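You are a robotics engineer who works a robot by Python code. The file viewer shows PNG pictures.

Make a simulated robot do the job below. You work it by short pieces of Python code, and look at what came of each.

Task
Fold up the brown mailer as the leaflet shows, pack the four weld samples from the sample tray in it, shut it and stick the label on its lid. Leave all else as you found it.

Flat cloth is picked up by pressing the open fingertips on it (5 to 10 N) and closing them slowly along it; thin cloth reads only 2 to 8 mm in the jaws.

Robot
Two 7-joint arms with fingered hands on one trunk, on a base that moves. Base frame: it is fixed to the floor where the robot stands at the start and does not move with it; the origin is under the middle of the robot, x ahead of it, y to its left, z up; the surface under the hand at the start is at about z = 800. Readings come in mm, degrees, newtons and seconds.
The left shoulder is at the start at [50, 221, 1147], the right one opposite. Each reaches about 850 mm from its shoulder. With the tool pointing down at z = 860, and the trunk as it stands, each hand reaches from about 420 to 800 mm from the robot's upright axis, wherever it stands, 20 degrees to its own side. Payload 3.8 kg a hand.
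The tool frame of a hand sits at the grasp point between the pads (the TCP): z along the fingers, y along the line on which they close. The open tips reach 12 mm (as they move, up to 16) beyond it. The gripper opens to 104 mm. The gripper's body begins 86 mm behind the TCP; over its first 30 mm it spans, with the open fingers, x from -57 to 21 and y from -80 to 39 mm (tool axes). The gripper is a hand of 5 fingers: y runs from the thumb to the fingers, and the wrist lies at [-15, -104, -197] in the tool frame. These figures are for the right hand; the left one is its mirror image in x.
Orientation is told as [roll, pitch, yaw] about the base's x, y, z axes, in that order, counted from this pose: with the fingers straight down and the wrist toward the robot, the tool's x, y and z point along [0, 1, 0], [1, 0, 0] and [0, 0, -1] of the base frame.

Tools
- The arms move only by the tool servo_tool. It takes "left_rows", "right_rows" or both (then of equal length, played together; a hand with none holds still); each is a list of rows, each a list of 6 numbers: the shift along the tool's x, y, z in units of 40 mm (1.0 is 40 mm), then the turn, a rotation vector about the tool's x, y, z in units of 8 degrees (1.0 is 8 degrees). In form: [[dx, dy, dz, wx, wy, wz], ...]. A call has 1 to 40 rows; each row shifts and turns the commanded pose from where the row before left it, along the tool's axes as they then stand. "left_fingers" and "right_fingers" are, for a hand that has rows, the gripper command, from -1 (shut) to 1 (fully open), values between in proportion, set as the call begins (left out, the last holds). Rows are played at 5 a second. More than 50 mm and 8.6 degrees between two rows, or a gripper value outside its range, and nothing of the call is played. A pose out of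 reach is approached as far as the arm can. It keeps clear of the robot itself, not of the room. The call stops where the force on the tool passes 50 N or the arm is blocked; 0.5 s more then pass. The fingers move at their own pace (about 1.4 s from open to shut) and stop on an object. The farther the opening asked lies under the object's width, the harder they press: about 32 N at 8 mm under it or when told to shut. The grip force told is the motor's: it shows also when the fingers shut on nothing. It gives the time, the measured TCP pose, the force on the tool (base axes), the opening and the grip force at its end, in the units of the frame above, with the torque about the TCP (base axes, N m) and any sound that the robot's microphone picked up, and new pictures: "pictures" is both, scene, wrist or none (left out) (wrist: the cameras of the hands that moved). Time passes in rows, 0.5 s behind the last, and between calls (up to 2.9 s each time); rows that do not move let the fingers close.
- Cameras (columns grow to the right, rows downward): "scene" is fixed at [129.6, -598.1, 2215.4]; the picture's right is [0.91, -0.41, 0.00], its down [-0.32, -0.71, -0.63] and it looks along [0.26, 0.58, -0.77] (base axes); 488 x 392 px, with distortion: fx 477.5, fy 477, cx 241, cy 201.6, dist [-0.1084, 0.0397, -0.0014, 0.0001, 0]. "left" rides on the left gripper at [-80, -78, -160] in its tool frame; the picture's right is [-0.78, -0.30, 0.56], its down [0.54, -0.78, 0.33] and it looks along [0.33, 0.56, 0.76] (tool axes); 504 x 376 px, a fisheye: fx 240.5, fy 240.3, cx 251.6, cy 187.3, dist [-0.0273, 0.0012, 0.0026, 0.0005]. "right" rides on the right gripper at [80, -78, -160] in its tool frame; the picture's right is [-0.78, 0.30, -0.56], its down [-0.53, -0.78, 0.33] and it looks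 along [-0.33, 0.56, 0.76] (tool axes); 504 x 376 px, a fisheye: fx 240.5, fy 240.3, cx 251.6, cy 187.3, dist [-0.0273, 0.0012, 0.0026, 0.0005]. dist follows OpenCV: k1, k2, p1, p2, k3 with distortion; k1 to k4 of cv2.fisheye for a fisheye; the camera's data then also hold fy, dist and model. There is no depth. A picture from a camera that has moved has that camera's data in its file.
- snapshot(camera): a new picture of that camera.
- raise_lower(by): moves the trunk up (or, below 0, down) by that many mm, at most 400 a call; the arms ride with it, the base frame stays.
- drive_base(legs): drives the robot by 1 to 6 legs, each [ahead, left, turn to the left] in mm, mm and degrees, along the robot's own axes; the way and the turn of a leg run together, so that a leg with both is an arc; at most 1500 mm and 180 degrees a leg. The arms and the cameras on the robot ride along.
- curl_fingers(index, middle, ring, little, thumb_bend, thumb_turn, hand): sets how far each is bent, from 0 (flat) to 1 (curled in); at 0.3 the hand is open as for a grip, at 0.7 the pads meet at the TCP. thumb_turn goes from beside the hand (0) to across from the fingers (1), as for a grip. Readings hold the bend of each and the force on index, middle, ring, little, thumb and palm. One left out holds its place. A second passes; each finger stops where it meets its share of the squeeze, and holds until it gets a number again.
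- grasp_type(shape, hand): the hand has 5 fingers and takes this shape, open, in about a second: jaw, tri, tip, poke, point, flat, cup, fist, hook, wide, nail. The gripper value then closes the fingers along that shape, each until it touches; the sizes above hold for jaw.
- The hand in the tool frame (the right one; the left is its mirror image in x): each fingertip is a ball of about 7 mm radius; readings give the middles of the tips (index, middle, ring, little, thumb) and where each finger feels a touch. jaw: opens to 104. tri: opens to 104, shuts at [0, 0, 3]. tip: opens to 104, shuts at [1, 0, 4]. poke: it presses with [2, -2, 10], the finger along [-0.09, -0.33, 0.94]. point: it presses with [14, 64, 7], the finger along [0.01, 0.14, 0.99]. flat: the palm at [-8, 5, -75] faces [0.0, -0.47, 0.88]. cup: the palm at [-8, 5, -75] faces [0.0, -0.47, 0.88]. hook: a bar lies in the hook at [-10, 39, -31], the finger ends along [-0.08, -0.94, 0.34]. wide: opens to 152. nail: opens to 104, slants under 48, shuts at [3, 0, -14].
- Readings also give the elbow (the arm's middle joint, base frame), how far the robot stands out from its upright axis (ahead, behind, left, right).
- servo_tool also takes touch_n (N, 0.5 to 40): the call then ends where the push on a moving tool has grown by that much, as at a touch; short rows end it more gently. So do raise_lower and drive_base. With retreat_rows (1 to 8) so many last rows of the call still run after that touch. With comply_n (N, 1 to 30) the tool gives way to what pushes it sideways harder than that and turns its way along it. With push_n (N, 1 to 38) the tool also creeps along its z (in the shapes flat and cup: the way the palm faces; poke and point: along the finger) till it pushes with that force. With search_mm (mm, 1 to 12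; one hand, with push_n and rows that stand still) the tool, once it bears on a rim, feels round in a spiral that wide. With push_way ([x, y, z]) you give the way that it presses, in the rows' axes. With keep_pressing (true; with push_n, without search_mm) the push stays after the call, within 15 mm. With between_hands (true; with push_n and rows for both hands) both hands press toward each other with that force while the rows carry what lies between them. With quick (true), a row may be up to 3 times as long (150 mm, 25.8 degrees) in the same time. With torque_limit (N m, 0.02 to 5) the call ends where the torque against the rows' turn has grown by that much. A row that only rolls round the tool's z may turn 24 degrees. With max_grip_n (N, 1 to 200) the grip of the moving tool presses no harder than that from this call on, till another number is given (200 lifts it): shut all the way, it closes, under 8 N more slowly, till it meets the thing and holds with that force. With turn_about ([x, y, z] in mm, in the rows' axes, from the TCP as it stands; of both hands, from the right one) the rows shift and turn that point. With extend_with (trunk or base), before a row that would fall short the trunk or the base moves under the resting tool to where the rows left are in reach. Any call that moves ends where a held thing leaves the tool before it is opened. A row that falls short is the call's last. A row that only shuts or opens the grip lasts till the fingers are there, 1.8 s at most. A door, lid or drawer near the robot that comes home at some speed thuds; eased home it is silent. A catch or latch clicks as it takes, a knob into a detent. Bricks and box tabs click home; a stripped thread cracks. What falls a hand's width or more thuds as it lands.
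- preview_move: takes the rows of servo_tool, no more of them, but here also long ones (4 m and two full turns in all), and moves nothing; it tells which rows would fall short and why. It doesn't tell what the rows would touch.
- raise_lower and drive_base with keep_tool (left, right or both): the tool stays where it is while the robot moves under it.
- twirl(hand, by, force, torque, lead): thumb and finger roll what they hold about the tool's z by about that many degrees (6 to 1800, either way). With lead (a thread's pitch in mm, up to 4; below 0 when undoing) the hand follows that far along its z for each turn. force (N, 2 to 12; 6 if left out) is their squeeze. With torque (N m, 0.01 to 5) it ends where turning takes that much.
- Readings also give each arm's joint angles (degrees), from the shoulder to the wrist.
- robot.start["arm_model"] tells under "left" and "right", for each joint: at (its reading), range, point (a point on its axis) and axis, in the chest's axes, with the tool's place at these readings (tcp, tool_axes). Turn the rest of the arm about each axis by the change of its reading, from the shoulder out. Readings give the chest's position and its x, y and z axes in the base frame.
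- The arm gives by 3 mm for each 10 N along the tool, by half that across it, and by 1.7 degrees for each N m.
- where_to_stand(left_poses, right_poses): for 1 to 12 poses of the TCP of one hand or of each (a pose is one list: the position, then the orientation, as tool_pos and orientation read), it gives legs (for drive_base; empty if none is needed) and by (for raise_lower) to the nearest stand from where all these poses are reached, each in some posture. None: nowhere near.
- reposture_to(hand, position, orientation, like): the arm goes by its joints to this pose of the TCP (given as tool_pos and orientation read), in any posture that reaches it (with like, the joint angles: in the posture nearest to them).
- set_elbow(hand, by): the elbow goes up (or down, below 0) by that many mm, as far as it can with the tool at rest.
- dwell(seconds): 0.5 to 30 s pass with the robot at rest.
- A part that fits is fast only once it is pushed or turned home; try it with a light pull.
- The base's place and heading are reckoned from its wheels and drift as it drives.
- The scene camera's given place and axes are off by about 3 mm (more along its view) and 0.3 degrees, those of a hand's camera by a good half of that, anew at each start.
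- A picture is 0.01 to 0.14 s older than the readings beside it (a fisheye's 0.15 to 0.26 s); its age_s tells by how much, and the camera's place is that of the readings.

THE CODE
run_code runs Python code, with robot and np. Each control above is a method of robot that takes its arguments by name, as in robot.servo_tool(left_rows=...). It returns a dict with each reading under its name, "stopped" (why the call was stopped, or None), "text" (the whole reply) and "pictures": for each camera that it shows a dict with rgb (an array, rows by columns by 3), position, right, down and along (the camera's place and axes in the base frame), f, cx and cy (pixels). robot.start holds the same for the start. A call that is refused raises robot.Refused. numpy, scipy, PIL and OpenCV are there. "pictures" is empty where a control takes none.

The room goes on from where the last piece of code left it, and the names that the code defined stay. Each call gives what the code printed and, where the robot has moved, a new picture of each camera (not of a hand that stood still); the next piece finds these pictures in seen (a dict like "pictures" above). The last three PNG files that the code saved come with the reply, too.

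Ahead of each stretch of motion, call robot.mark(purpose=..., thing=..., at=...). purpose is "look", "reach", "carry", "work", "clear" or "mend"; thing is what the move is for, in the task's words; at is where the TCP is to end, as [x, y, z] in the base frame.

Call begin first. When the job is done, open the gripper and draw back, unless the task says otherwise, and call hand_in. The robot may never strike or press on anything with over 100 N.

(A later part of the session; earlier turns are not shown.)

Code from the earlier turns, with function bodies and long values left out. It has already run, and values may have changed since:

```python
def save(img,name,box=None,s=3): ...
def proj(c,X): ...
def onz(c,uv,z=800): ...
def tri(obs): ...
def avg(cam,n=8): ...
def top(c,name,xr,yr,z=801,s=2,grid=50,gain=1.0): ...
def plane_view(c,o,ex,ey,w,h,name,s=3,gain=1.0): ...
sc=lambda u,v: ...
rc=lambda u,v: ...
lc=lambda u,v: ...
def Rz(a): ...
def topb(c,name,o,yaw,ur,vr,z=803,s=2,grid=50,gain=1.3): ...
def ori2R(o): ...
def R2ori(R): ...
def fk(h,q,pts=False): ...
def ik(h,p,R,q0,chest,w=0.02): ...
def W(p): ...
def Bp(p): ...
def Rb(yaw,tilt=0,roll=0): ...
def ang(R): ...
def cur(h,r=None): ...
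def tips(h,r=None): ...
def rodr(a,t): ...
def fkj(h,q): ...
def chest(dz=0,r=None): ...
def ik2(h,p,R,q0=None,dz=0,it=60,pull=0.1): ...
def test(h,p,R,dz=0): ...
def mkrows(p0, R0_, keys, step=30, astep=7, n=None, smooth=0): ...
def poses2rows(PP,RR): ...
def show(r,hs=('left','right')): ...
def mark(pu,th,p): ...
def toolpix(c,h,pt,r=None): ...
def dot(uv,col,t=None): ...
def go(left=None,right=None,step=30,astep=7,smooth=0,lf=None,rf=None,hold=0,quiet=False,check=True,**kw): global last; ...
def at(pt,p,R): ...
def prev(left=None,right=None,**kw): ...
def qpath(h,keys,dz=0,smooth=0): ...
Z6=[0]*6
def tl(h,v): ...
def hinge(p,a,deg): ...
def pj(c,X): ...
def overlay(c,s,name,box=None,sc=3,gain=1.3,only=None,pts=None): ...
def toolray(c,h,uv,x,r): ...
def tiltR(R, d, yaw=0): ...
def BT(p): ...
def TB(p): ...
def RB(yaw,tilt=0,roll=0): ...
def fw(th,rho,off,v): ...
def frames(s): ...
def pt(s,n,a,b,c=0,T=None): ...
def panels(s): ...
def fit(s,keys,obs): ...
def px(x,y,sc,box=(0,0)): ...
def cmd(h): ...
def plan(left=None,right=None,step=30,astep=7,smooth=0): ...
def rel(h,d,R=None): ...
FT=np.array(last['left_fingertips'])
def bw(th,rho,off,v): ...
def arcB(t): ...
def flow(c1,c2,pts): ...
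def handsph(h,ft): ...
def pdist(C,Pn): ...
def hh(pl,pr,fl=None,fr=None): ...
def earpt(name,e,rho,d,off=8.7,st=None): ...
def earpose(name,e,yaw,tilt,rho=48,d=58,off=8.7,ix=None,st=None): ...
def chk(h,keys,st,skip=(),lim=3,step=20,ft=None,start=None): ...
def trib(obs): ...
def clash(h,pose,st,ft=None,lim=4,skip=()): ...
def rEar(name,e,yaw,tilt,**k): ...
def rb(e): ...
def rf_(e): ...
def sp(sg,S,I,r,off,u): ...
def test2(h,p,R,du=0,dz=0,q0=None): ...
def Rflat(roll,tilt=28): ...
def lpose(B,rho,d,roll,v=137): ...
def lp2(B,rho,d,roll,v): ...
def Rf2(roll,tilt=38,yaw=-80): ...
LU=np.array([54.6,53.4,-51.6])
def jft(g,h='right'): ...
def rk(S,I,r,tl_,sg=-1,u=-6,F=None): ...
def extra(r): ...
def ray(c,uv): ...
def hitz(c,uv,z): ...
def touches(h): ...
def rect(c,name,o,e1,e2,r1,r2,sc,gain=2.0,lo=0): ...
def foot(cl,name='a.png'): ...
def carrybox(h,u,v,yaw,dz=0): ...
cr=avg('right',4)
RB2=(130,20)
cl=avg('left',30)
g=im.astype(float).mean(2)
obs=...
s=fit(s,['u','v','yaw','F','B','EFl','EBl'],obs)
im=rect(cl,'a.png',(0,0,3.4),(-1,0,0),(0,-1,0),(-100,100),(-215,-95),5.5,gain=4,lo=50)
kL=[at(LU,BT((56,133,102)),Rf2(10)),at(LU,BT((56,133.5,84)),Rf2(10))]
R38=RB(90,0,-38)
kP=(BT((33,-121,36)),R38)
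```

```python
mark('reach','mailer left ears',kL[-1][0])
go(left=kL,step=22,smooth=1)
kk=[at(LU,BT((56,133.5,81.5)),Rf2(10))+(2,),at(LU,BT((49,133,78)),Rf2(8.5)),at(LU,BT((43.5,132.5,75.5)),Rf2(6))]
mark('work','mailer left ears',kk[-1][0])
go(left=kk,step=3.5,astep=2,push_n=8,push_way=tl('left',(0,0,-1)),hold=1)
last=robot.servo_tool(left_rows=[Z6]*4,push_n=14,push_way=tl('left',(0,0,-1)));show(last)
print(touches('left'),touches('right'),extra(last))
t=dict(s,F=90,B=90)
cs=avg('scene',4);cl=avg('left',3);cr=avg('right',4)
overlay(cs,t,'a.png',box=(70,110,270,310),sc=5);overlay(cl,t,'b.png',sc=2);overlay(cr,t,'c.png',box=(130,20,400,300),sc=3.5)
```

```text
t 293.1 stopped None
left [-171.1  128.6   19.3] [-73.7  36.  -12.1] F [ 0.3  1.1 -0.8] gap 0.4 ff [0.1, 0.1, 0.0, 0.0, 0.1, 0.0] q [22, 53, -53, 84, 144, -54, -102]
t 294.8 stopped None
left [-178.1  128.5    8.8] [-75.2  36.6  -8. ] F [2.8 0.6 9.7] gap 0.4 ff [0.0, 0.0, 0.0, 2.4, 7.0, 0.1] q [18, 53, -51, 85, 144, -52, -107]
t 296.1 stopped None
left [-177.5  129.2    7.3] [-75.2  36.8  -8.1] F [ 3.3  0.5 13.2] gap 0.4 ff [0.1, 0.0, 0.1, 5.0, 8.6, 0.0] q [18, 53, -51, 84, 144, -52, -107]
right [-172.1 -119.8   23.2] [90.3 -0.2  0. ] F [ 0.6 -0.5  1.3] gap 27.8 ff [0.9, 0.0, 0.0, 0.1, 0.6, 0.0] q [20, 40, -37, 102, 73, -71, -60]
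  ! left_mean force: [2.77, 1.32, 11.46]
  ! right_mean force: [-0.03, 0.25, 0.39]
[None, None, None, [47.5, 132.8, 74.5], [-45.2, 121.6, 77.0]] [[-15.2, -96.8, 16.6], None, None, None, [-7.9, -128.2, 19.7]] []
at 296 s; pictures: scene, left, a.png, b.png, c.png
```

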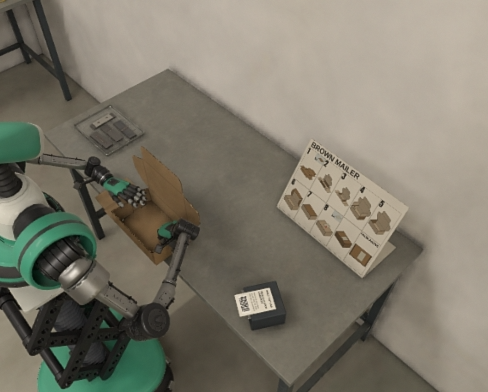

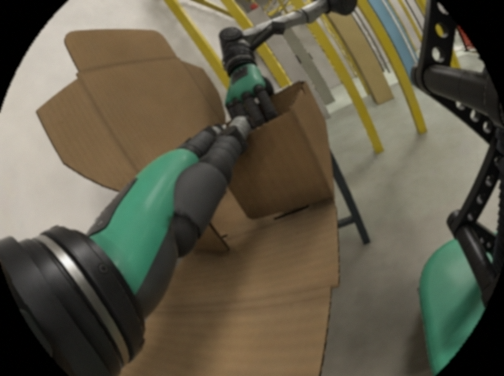

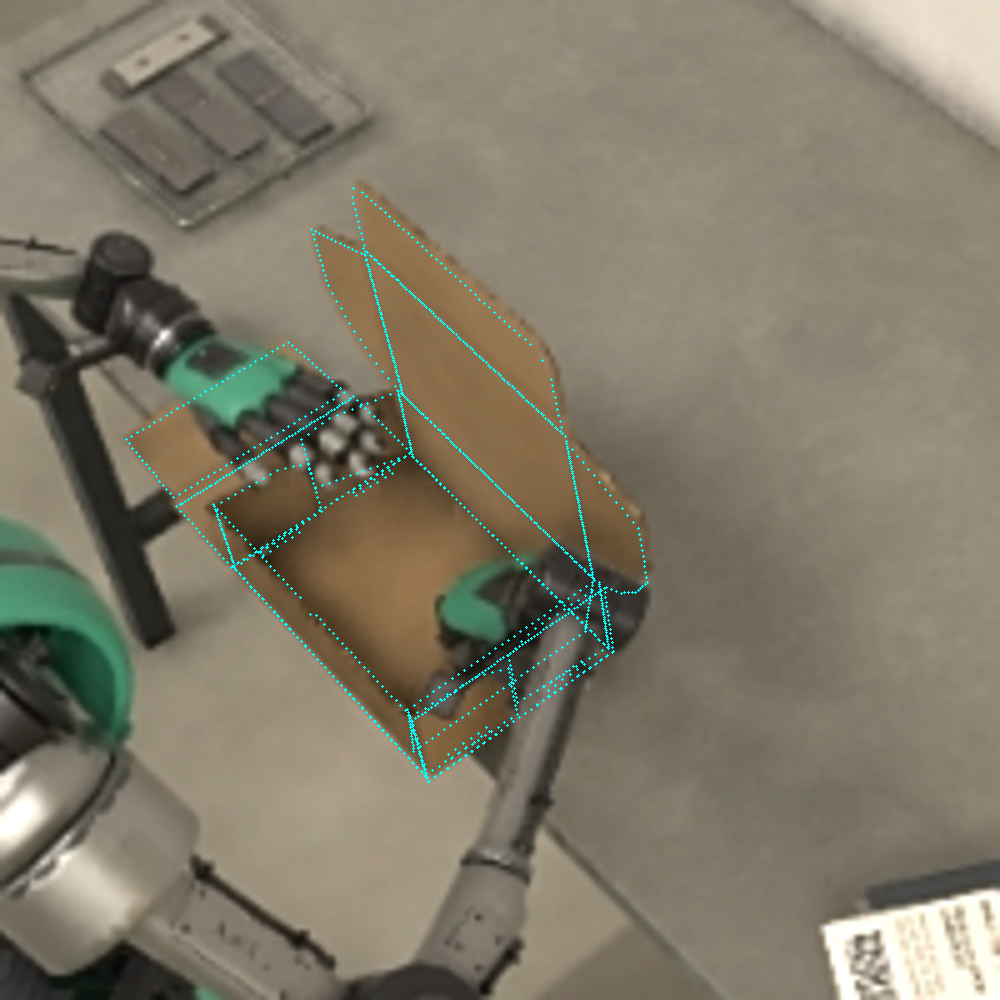

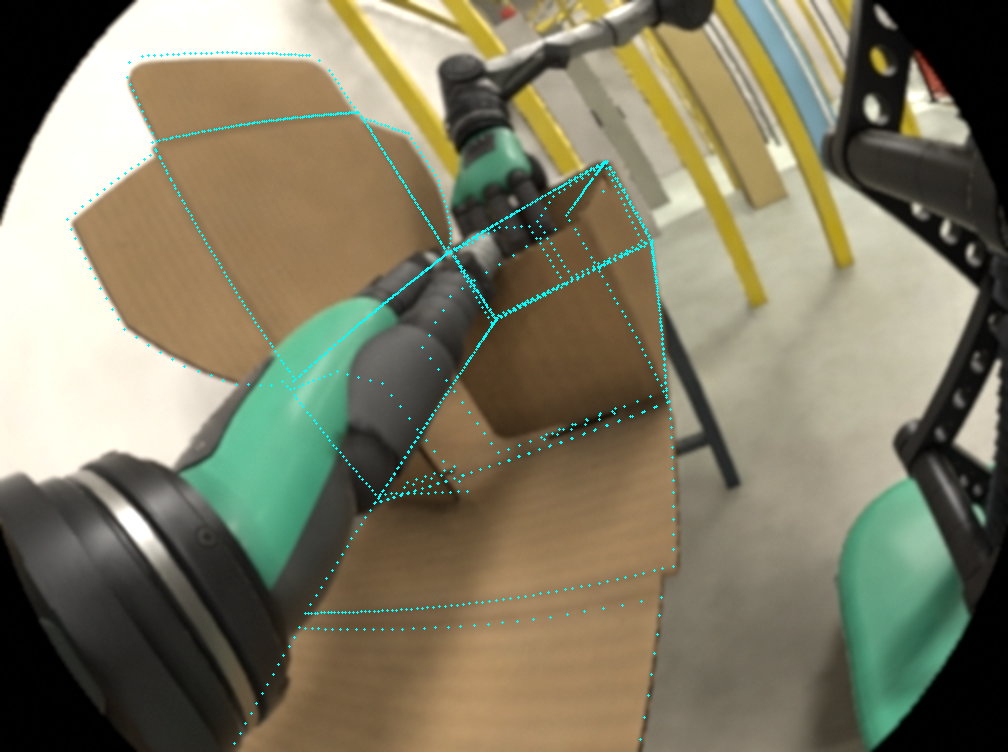

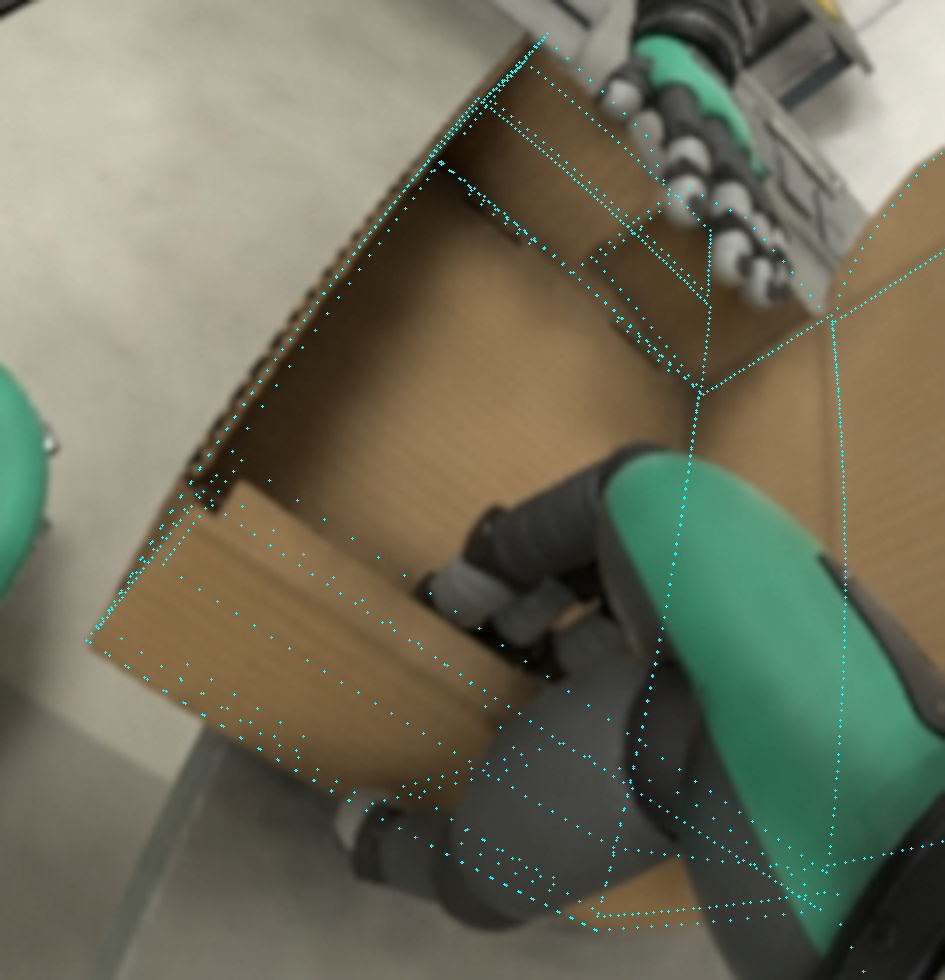

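```python
s.update(F=89,B=89)
kP=(BT((34,-121.5,37)),RB(90,0,-38))
mark('mend','mailer right inner wall',kP[0])
go(right=[(BT((10,-119,33)),RB(90,0,-18)),kP],step=10,astep=6)
print(touches('right'))
mark('work','mailer right inner wall',kP[0]-[0,0,8])
go(right=[rel('right',(0,0,-18))],step=4,touch_n=8)
print(touches('right'),np.round([TB(x) for x in tips('right')],1),last['right_wrist_torque'],extra(last))
cl=avg('left',6);overlay(cl,s,'a.png',box=(220,50,325,155),sc=9,gain=1.6,only=['Sr','str','Ir','F'])
cr=avg('right',4);overlay(cr,None,'c.png',box=(130,60,400,300),sc=3.5,gain=1.5)
```

```text
t 298.0 stopped None
right [-129.5 -129.3   38. ] [ 89.5  -0.1 -37.7] F [-0.5  1.2  0.2] gap 28.9 ff [1.6, 0.0, 0.1, 0.1, 0.0, 0.1] q [4, 48, -33, 116, 52, -37, -69]
[[31.4, -106.4, 29.8], None, None, None, None]
t 299.5 stopped None
right [-131.7 -128.3   22.1] [ 89.4  -0.  -37.3] F [-0.3  1.2  6.3] gap 29.4 ff [0.9, 0.1, 0.0, 0.0, 0.0, 5.1] q [4, 47, -34, 113, 53, -36, -71]
[[29.5, -105.6, 14.4], None, None, None, None] [[  29.5 -100.1   15.6]
 [  43.   -98.9   26. ]
 [  54.2  -99.    37.6]
 [  58.9  -97.7   58.8]
 [  34.  -143.5   20.1]] [-0.07, 0.32, 0.0] []
at 300 s; pictures: scene, right, a.png, c.png
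```

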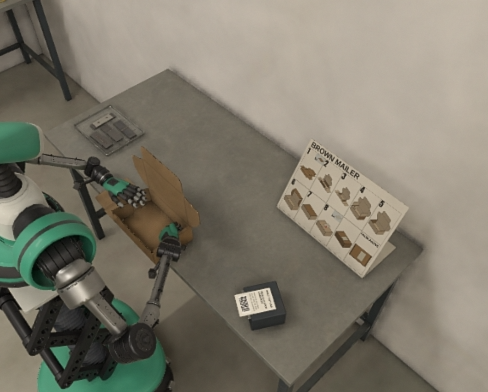

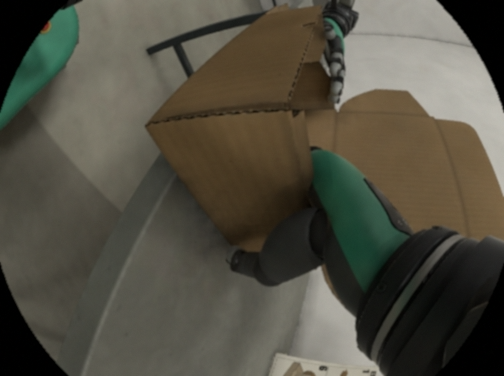

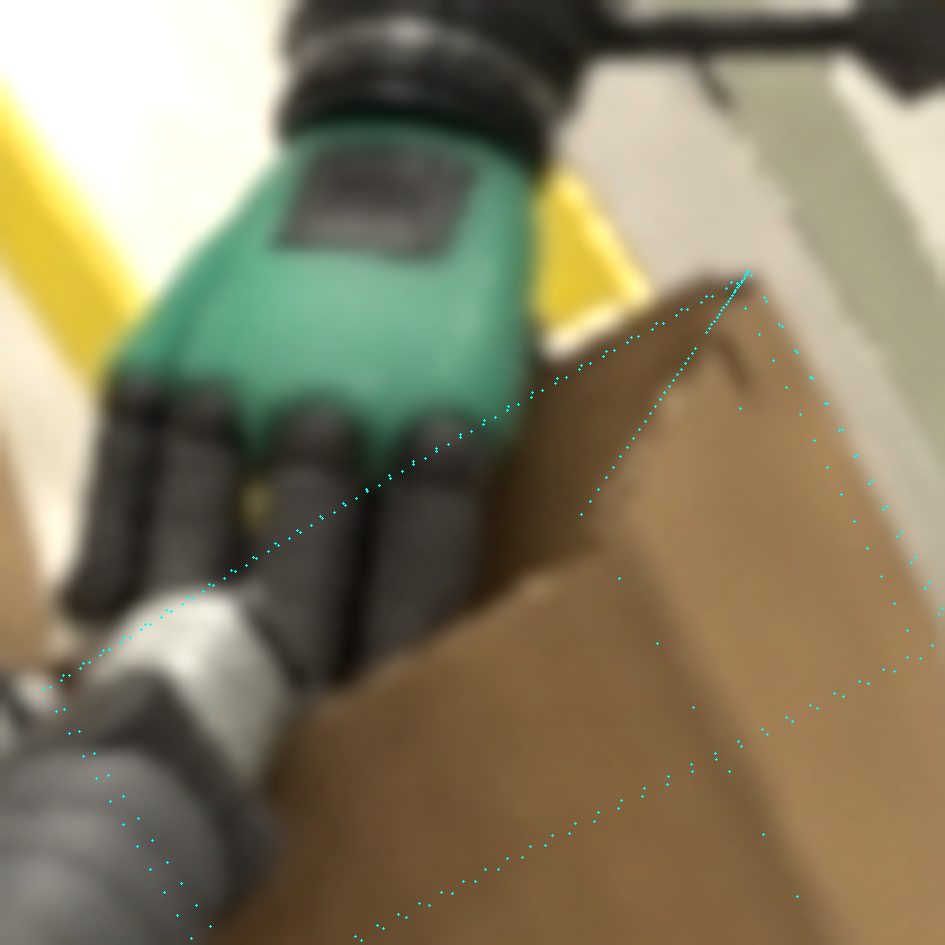

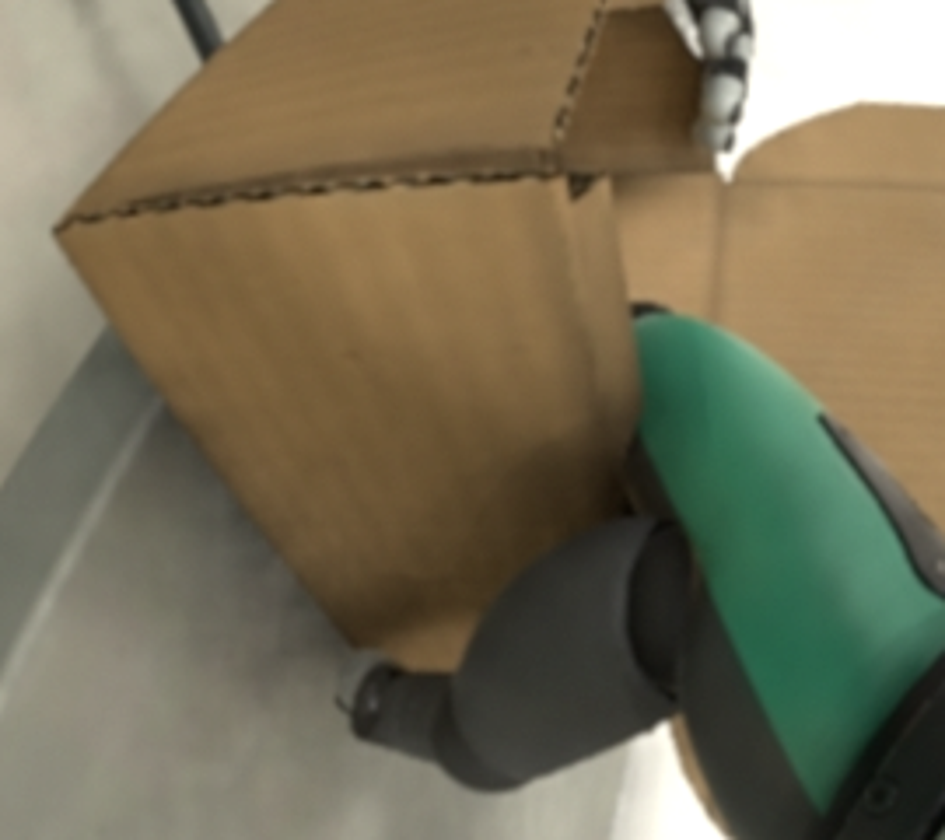

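```python
cr=avg('right',10)
def prof(c,name='c.png',u=-80,sg=-1):
    im=rect(c,name,(u,0,0),(0,-sg*1.0,0),(0,0,1),(-140,-95),(60,100),20,gain=1.7)
prof(cr);print(TB(Bp(cr['position'])).round())
overlay(cr,None,'b.png',box=(265,85,335,155),sc=12,gain=1.6)
```

```text
[-126. -198.  101.]
at 300 s; pictures: c.png, b.png
```

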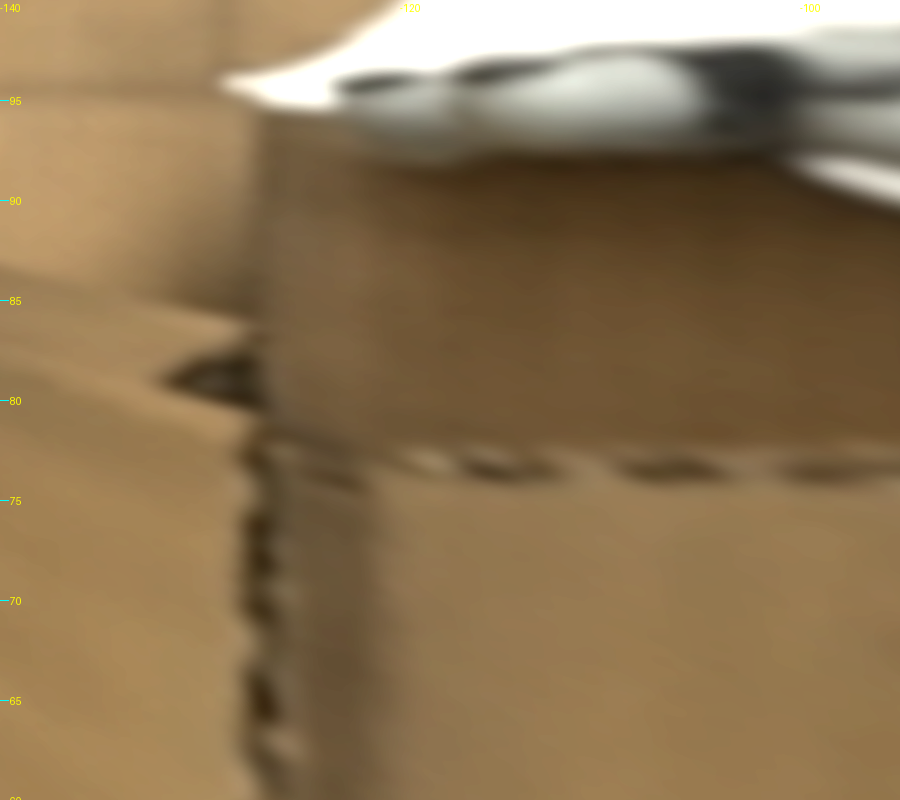

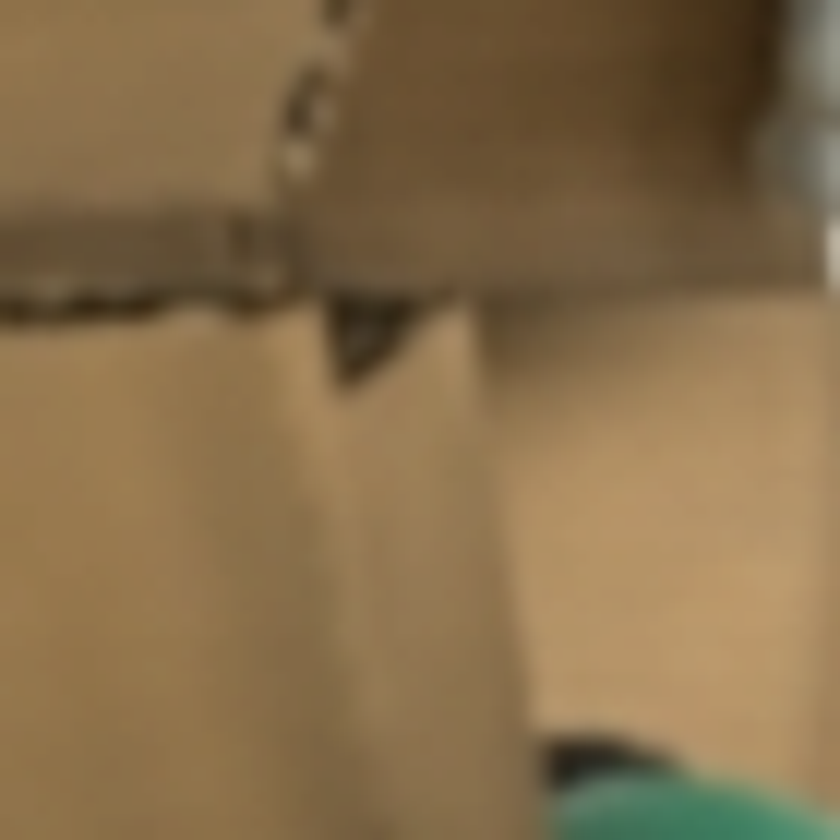

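```python
p,R=cmd('right');c=p+Rz(s['yaw'])@np.array([-58,2,62.]);R2=RB(90,0,-44)
k=(c+R2@R.T@(p-c)+[0,2,0],R2)
mark('work','mailer right inner wall',k[0]-[0,0,3])
go(right=[k],step=3,astep=2,push_n=24,push_way=tl('right',(0,0,-1)),hold=6)
show(last,['left']);print(touches('right'),np.round([TB(x) for x in tips('right')],1),last['right_wrist_torque'],extra(last))
cl=avg('left',6);overlay(cl,s,'a.png',box=(220,50,325,155),sc=9,gain=1.6,only=['Sr','str','Ir','F'])
cr=avg('right',8);prof(cr);overlay(cr,None,'b.png',box=(265,75,335,145),sc=12,gain=1.6)
```

```text
t 302.0 stopped None
right [-123.4 -125.    24.7] [ 89.1   0.4 -42.7] F [-1.3  0.5 23.3] gap 28.7 ff [0.8, 0.1, 0.0, 0.0, 0.0, 21.3] q [2, 46, -34, 113, 49, -30, -72]
  ! left_mean force: [2.24, 0.59, 10.23]
  ! right_mean force: [-1.44, 0.42, 24.26]
t 302.0 stopped None
left [-178.5  129.3    7.3] [-76.2  36.8  -6.5] F [ 2.5 -0.6  8.9] gap 0.4 ff [0.1, 0.0, 0.0, 6.5, 2.1, 0.0] q [18, 53, -50, 85, 144, -52, -108]
  ! left_mean force: [2.24, 0.59, 10.23]
  ! right_mean force: [-1.44, 0.42, 24.26]
[[39.0, -102.3, 16.9], None, None, None, None] [[  39.7  -96.4   18.1]
 [  50.9  -95.6   29.7]
 [  61.   -95.9   42.4]
 [  63.7  -94.8   64. ]
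 [  42.3 -140.1   22.7]] [-0.58, 1.56, 0.02] []
at 302 s; pictures: scene, right, a.png, c.png, b.png
```

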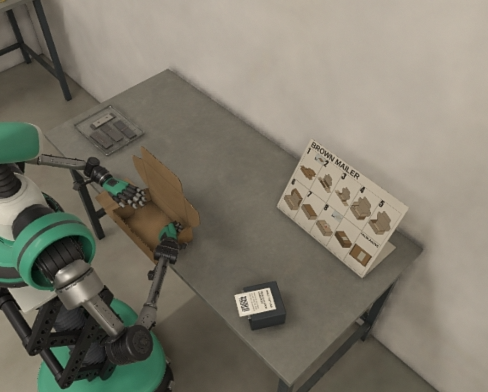

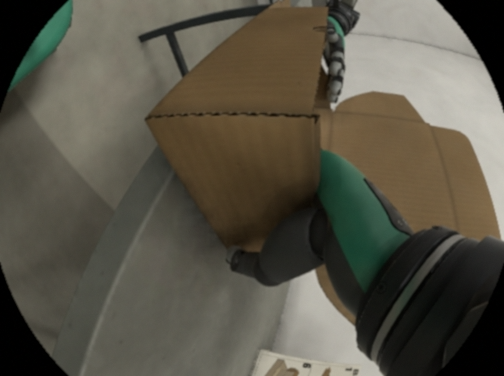

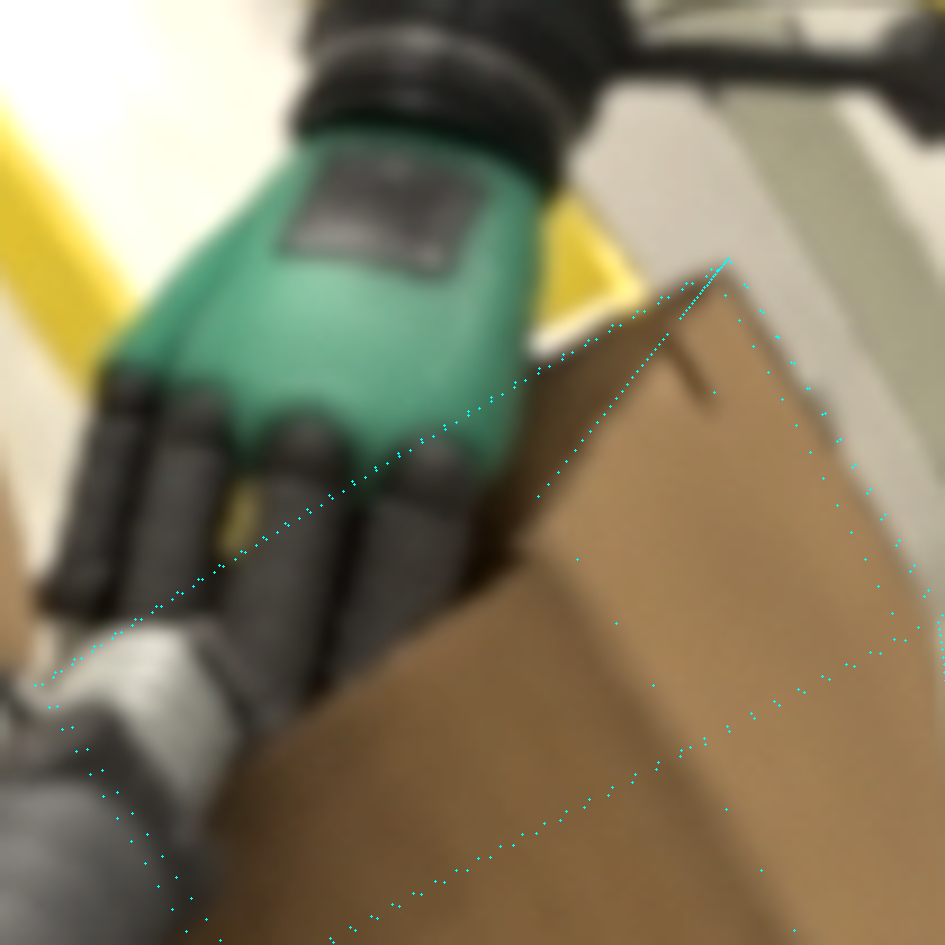

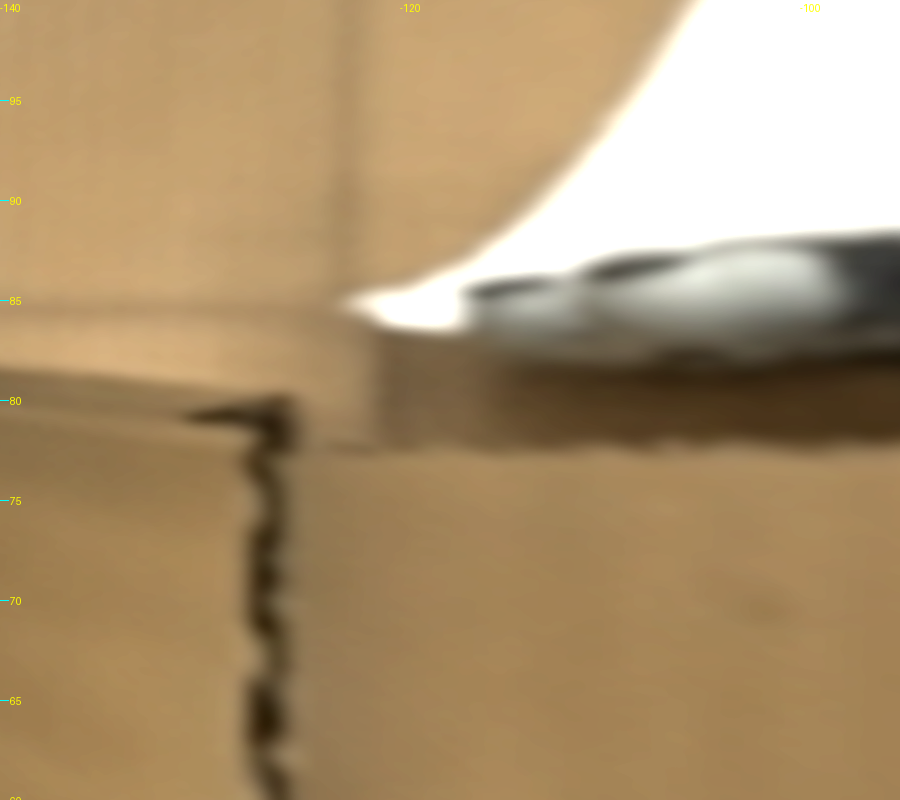

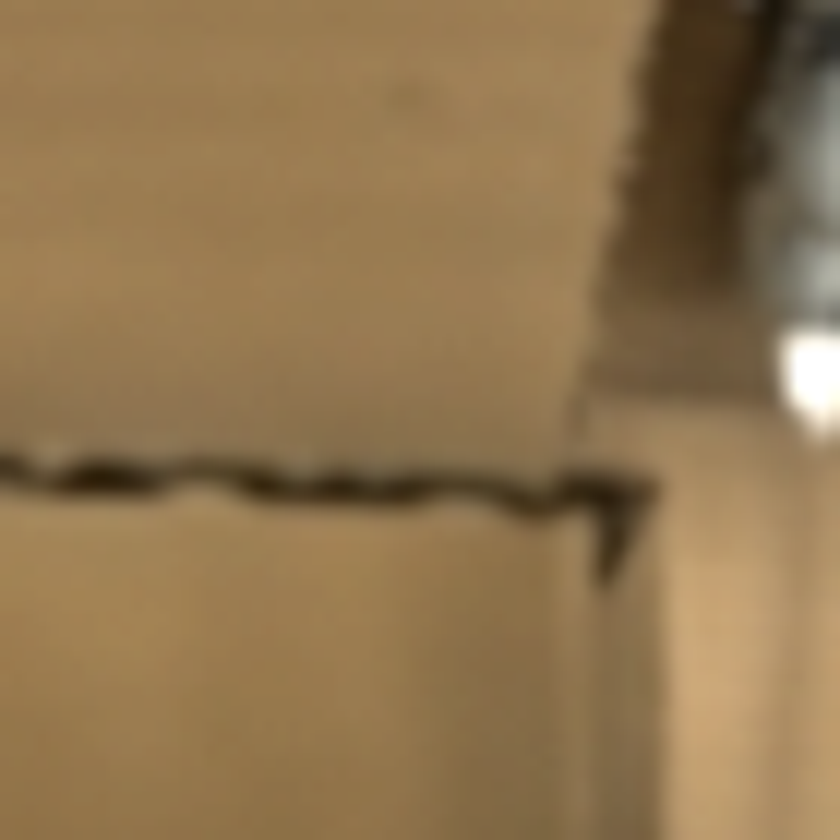

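```python
last=robot.servo_tool(right_rows=[Z6]*16,right_fingers=-1,max_grip_n=14);show(last)
print(touches('right'),np.round([TB(x) for x in tips('right')],1),last['right_gripper_force'],extra(last))
cl=avg('left',6);overlay(cl,s,'a.png',box=(220,50,325,155),sc=9,gain=1.6,only=['Sr','str','Ir','F'])
cr=avg('right',8);prof(cr)
```

```text
t 306.3 stopped None
left [-178.9  129.3    6.9] [-76.2  36.8  -6.6] F [ 0.9  0.1 10.5] gap 0.4 ff [0.1, 0.0, 0.1, 6.6, 2.9, 0.0] q [18, 53, -50, 85, 144, -52, -108]
right [-123.9 -126.2   24.5] [ 88.2  -0.4 -42.5] F [-1.5  0.2 24.6] gap 17.9 ff [2.3, 2.1, 0.0, 0.1, 10.2, 27.1] q [1, 45, -33, 113, 46, -32, -71]
  ! left_mean force: [1.49, 0.5, 9.5]
  ! right_mean force: [-1.41, 0.63, 24.62]
[[37.4, -110.2, 18.3], [49.9, -111.1, 27.6], None, None, [41.4, -127.5, 23.4]] [[  37.1 -104.4   17.2]
 [  50.5 -106.    29.3]
 [  59.9 -107.2   44. ]
 [  63.5 -104.2   62.4]
 [  40.6 -134.    22.6]] 13.9 []
at 306 s; pictures: scene, right, a.png, c.png
```

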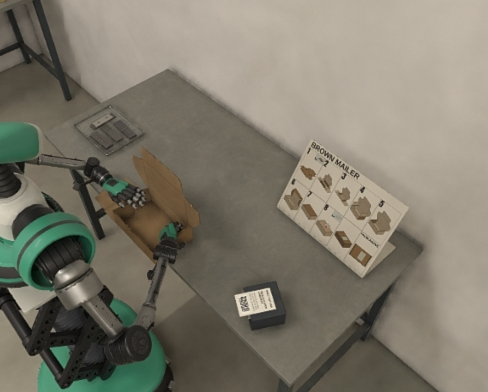

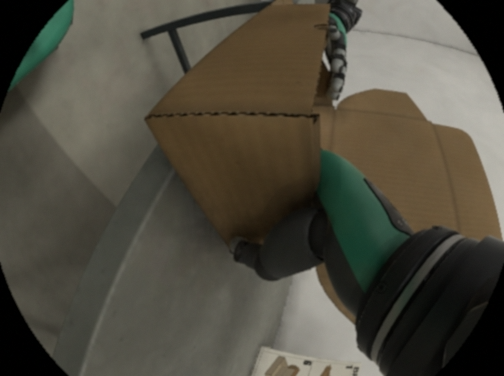

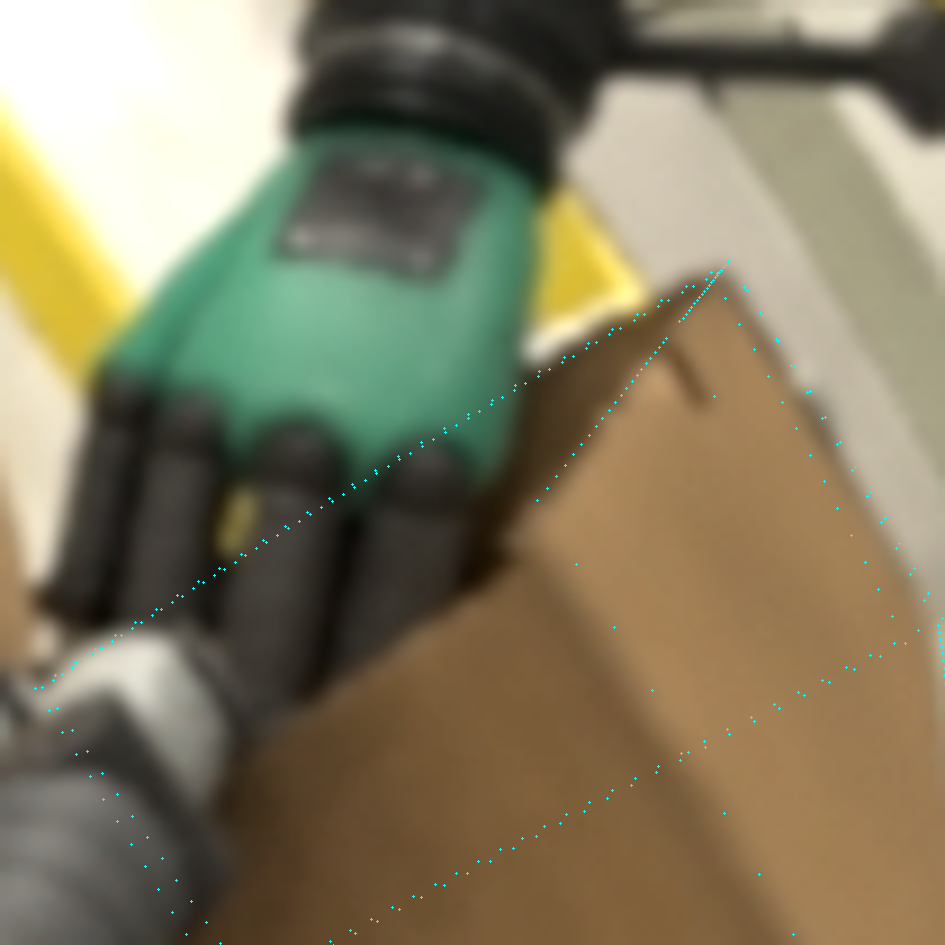

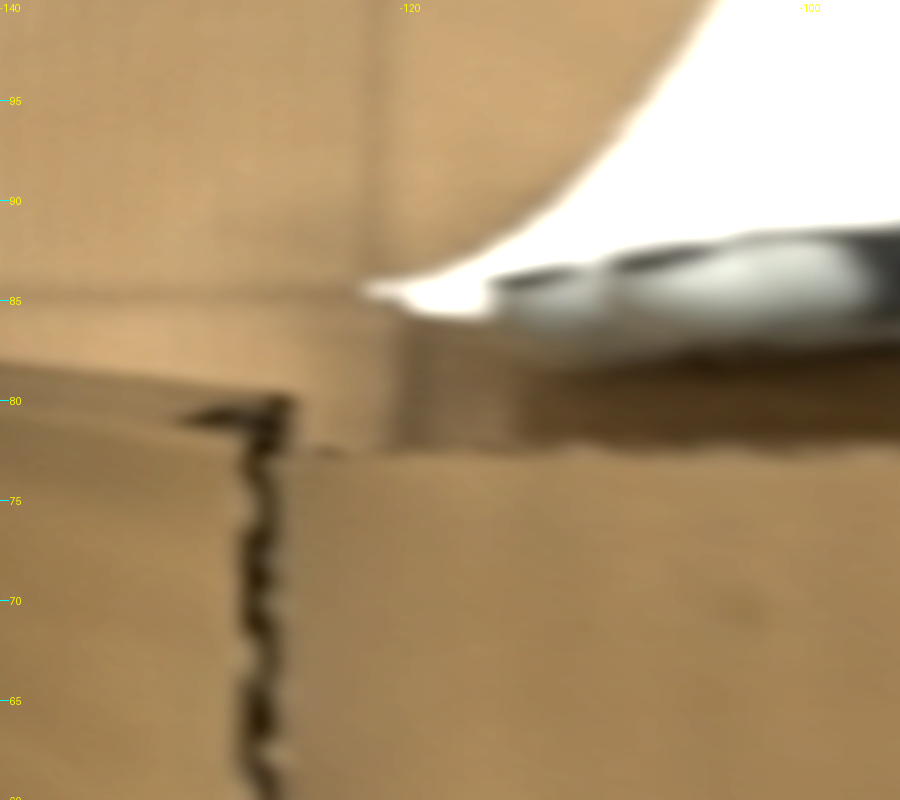

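```python
last=robot.servo_tool(right_rows=[Z6]*12,right_fingers=-1,max_grip_n=200);show(last)
print(touches('right'),np.round([TB(x) for x in tips('right')],1),last['right_gripper_force'],extra(last))
cr=avg('right',8);prof(cr)
```

```text
t 308.8 stopped None
left [-179.   129.3    6.9] [-76.2  36.9  -6.6] F [ 2.6 -0.9  9.3] gap 0.4 ff [0.0, 0.0, 0.0, 6.7, 2.8, 0.0] q [18, 53, -50, 85, 144, -52, -108]
right [-123.7 -126.8   24.6] [ 88.   -0.6 -42.5] F [-1.7  1.  24.8] gap 14.2 ff [10.6, 6.9, 3.1, 0.0, 28.7, 28.8] q [1, 45, -33, 114, 46, -32, -70]
  ! left_mean force: [1.42, 0.42, 9.68]
  ! right_mean force: [-1.6, 0.25, 25.19]
[[37.6, -110.0, 18.0], [50.4, -111.6, 28.0], [59.3, -113.2, 42.9], None, [40.4, -127.3, 22.7]] [[  37.4 -105.9   18.6]
 [  50.8 -107.7   30.5]
 [  60.2 -108.5   43.1]
 [  63.6 -106.2   62.2]
 [  41.2 -131.5   23. ]] 32.0 []
at 309 s; pictures: scene, right, c.png
```

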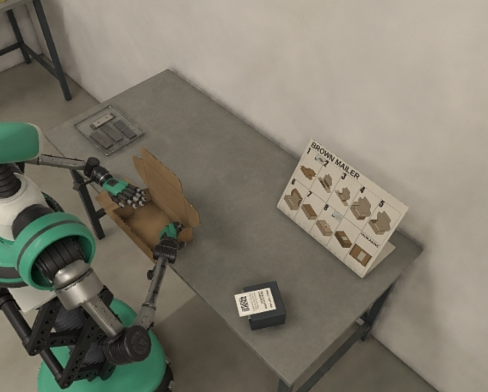

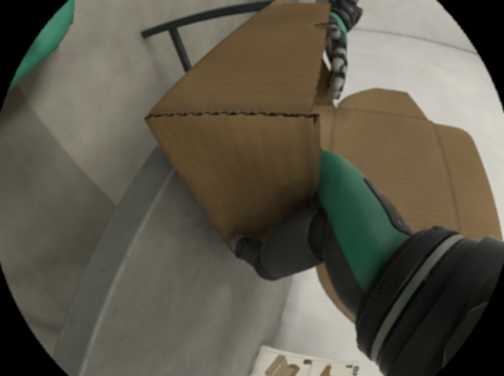

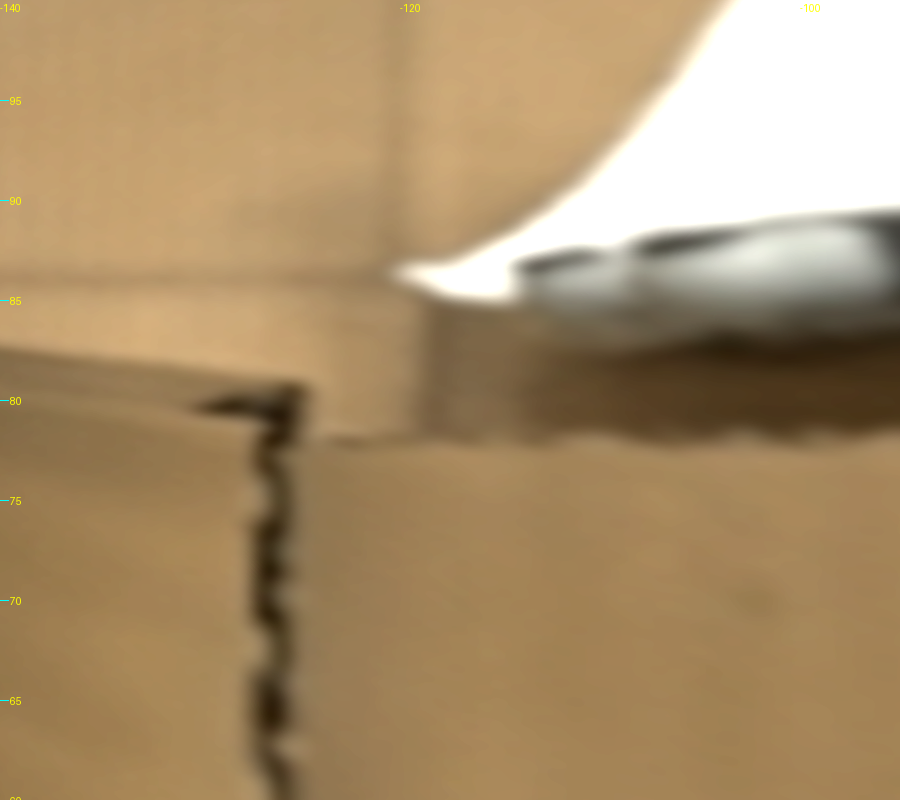

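```python
print(cmd('right')[0].round(1),cur('right')[0].round(1))
last=robot.servo_tool(right_rows=[(np.array(tl('right',(0,0,1.2)))/40).tolist()+[0,0,0]]*7+[Z6]*3);show(last)
print(touches('right'),np.round([TB(x) for x in tips('right')],1),last['right_gripper_force'],extra(last))
cr=avg('right',8);prof(cr)
```

```text
[-122.2 -126.9   13.6] [-123.7 -126.8   24.6]
t 311.3 stopped None
left [-179.2  127.9    5.3] [-76.3  37.   -6.4] F [-0.8 -0.2 10.3] gap 0.4 ff [0.0, 0.0, 0.1, 7.1, 3.2, 0.1] q [18, 53, -50, 85, 144, -52, -109]
right [-123.5 -129.1   24.1] [ 87.5  -1.4 -42.6] F [-0.3  0.7  7.4] gap 11.1 ff [6.7, 5.0, 1.8, 0.0, 25.0, 26.0] q [0, 44, -32, 114, 44, -33, -69]
  ! left_mean force: [-0.17, 0.12, 10.4]
  ! right_mean force: [-0.75, 1.55, 8.04]
[[37.1, -116.7, 20.3], [49.8, -116.5, 29.4], [60.6, -116.6, 41.9], None, [39.6, -128.4, 22.9]] [[  38.1 -112.5   19.8]
 [  50.1 -111.5   29. ]
 [  59.5 -111.7   43.1]
 [  63.8 -108.2   61.6]
 [  40.  -132.    22.4]] 32.2 []
at 311 s; pictures: scene, right, c.png
```

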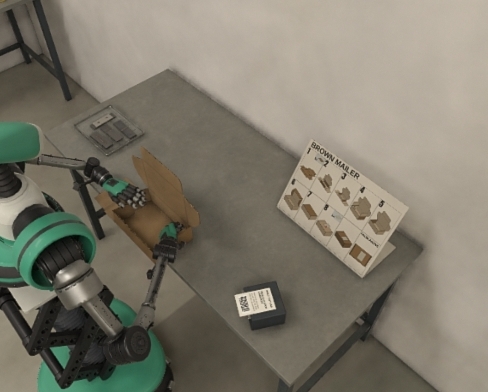

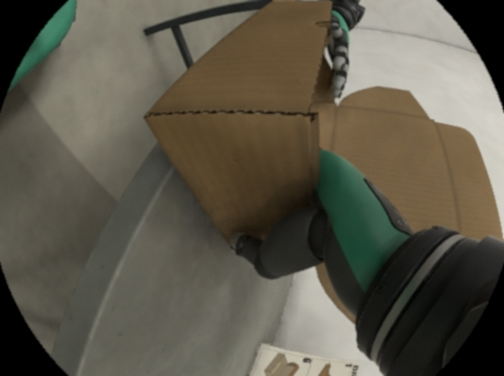

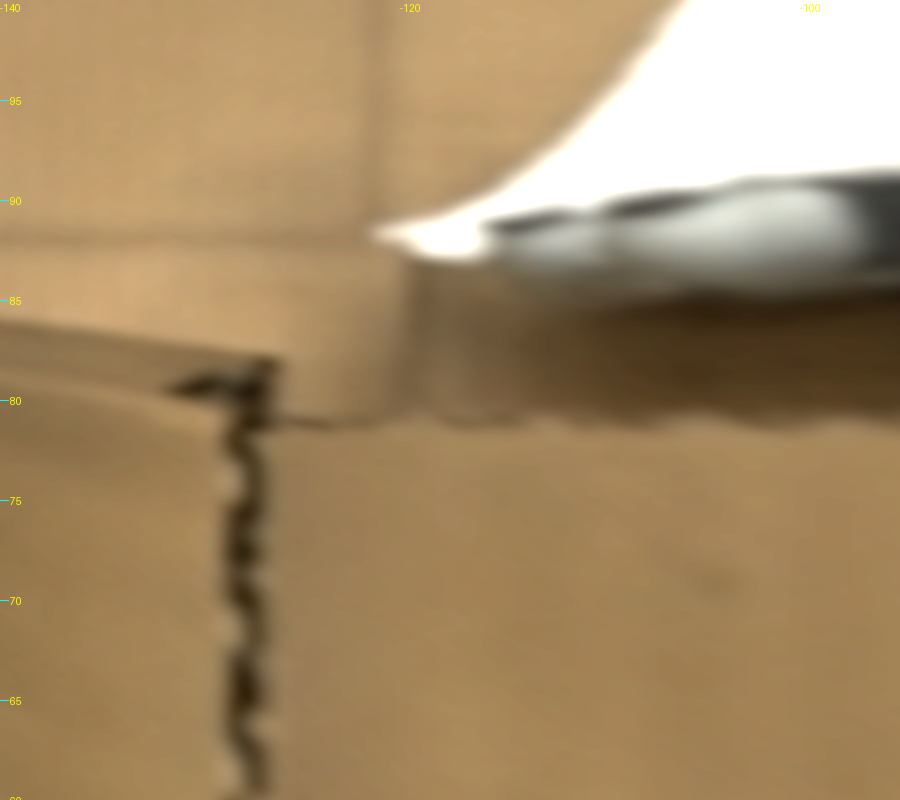

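```python
last=robot.servo_tool(right_rows=[(np.array(tl('right',(0,0,-1.5)))/40).tolist()+[0,0,0]]*7+[Z6]*3);show(last)
print(touches('right'),np.round([TB(x) for x in tips('right')],1),last['right_gripper_force'],extra(last))
cr=avg('right',8);prof(cr);print(last['text'])
```

```text
t 313.6 stopped None
left [-180.5  128.9    5.7] [-76.2  36.8  -6.6] F [ 0.6 -0.1  9. ] gap 0.4 ff [0.1, 0.1, 0.1, 5.3, 4.0, 0.1] q [18, 53, -50, 84, 144, -52, -108]
right [-121.9 -128.3   24.5] [ 87.3  -1.1 -42.5] F [-1.6 -0.1 29.2] gap 10.1 ff [8.1, 5.0, 2.7, 0.0, 29.0, 33.0] q [1, 44, -33, 114, 44, -33, -69]
  ! left_mean force: [0.5, 0.29, 9.93]
  ! right_mean force: [-2.13, -0.97, 29.94]
[[39.1, -117.0, 19.0], [52.2, -116.9, 28.5], [61.7, -117.2, 43.2], None, [41.1, -127.3, 22.7]] [[  38.6 -112.6   19.5]
 [  52.3 -111.7   29.8]
 [  61.3 -112.4   42.6]
 [  65.6 -107.6   62. ]
 [  42.5 -131.8   22.2]] 32.0 []
t: 313.6
left_tool_pos: [201.4, 586.1, 805.7]
left_orientation: [-6.6, -36.8, -57.5]
left_ft_force: [0.6, 0.1, 9.0]
left_mean force: [0.5, 0.29, 9.93]
left_wrist_torque: [0.0, -0.21, 0.03]
left_finger_gap: 0.4
left_gripper_force: 0.0
left_shape: flat
left_bend: [0.0, 0.0, 0.0, 0.01, 0.72, 0.0]
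left_finger forces: [0.1, 0.1, 0.1, 5.3, 4.0, 0.1]
left_fingertips: [[-11.6, 95.8, -24.3], [10.7, 105.8, -18.9], [33.4, 98.0, -23.8], [55.4, 75.0, -36.0], [-35.2, 57.7, -47.0]]
left_touch: [-, -, -, [54.9, 54.5, -51.6], [-33.8, 48.6, -45.4]]
left_joint angles: [17.9, 52.8, -50.5, 84.5, 143.7, -51.8, -108.4]
left_elbow: [-152.5, 791.1, 1073.9]
right_tool_pos: [339.4, 361.3, 824.5]
right_orientation: [-42.5, 1.1, 106.0]
right_ft_force: [-1.5, -0.6, 29.2]
right_mean force: [-2.13, -0.97, 29.94]
right_wrist_torque: [-1.39, 1.47, -0.82]
right_finger_gap: 10.1
right_gripper_force: 32.0
right_shape: jaw
right_bend: [0.71, 0.7, 0.69, 0.67, 0.65, 1.0]
right_finger forces: [8.1, 5.0, 2.7, 0.0, 29.0, 33.0]
right_fingertips: [[5.9, 8.1, 1.2], [-11.2, 9.3, 2.8], [-26.5, 8.6, -0.5], [-42.7, 13.2, -12.1], [0.9, -11.0, 2.6]]
right_touch: [[5.8, 3.7, 2.1], [-10.3, 4.1, 3.9], [-27.2, 3.8, -0.5], -, [1.7, -6.6, 1.1]]
right_joint angles: [0.7, 44.2, -32.6, 113.6, 44.2, -32.6, -69.1]
right_elbow: [64.1, -36.4, 1036.1]
right joints allow a turn about the tool's z of: [80.0, -220.0]
trunk travel left (down, up): [-327.0, 130.0]
robot x, y, heading: [-99.0, 347.4, 18.1]
stands out: [460.0, 369.0, 515.0, 492.0]
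chest position: [-124.0, 340.5, 1254.2]
chest axes: [[0.95, 0.3092, -0.043], [-0.3096, 0.9509, -0.0006], [0.0407, 0.0139, 0.9991]]
at 314 s; pictures: scene, c.png
```

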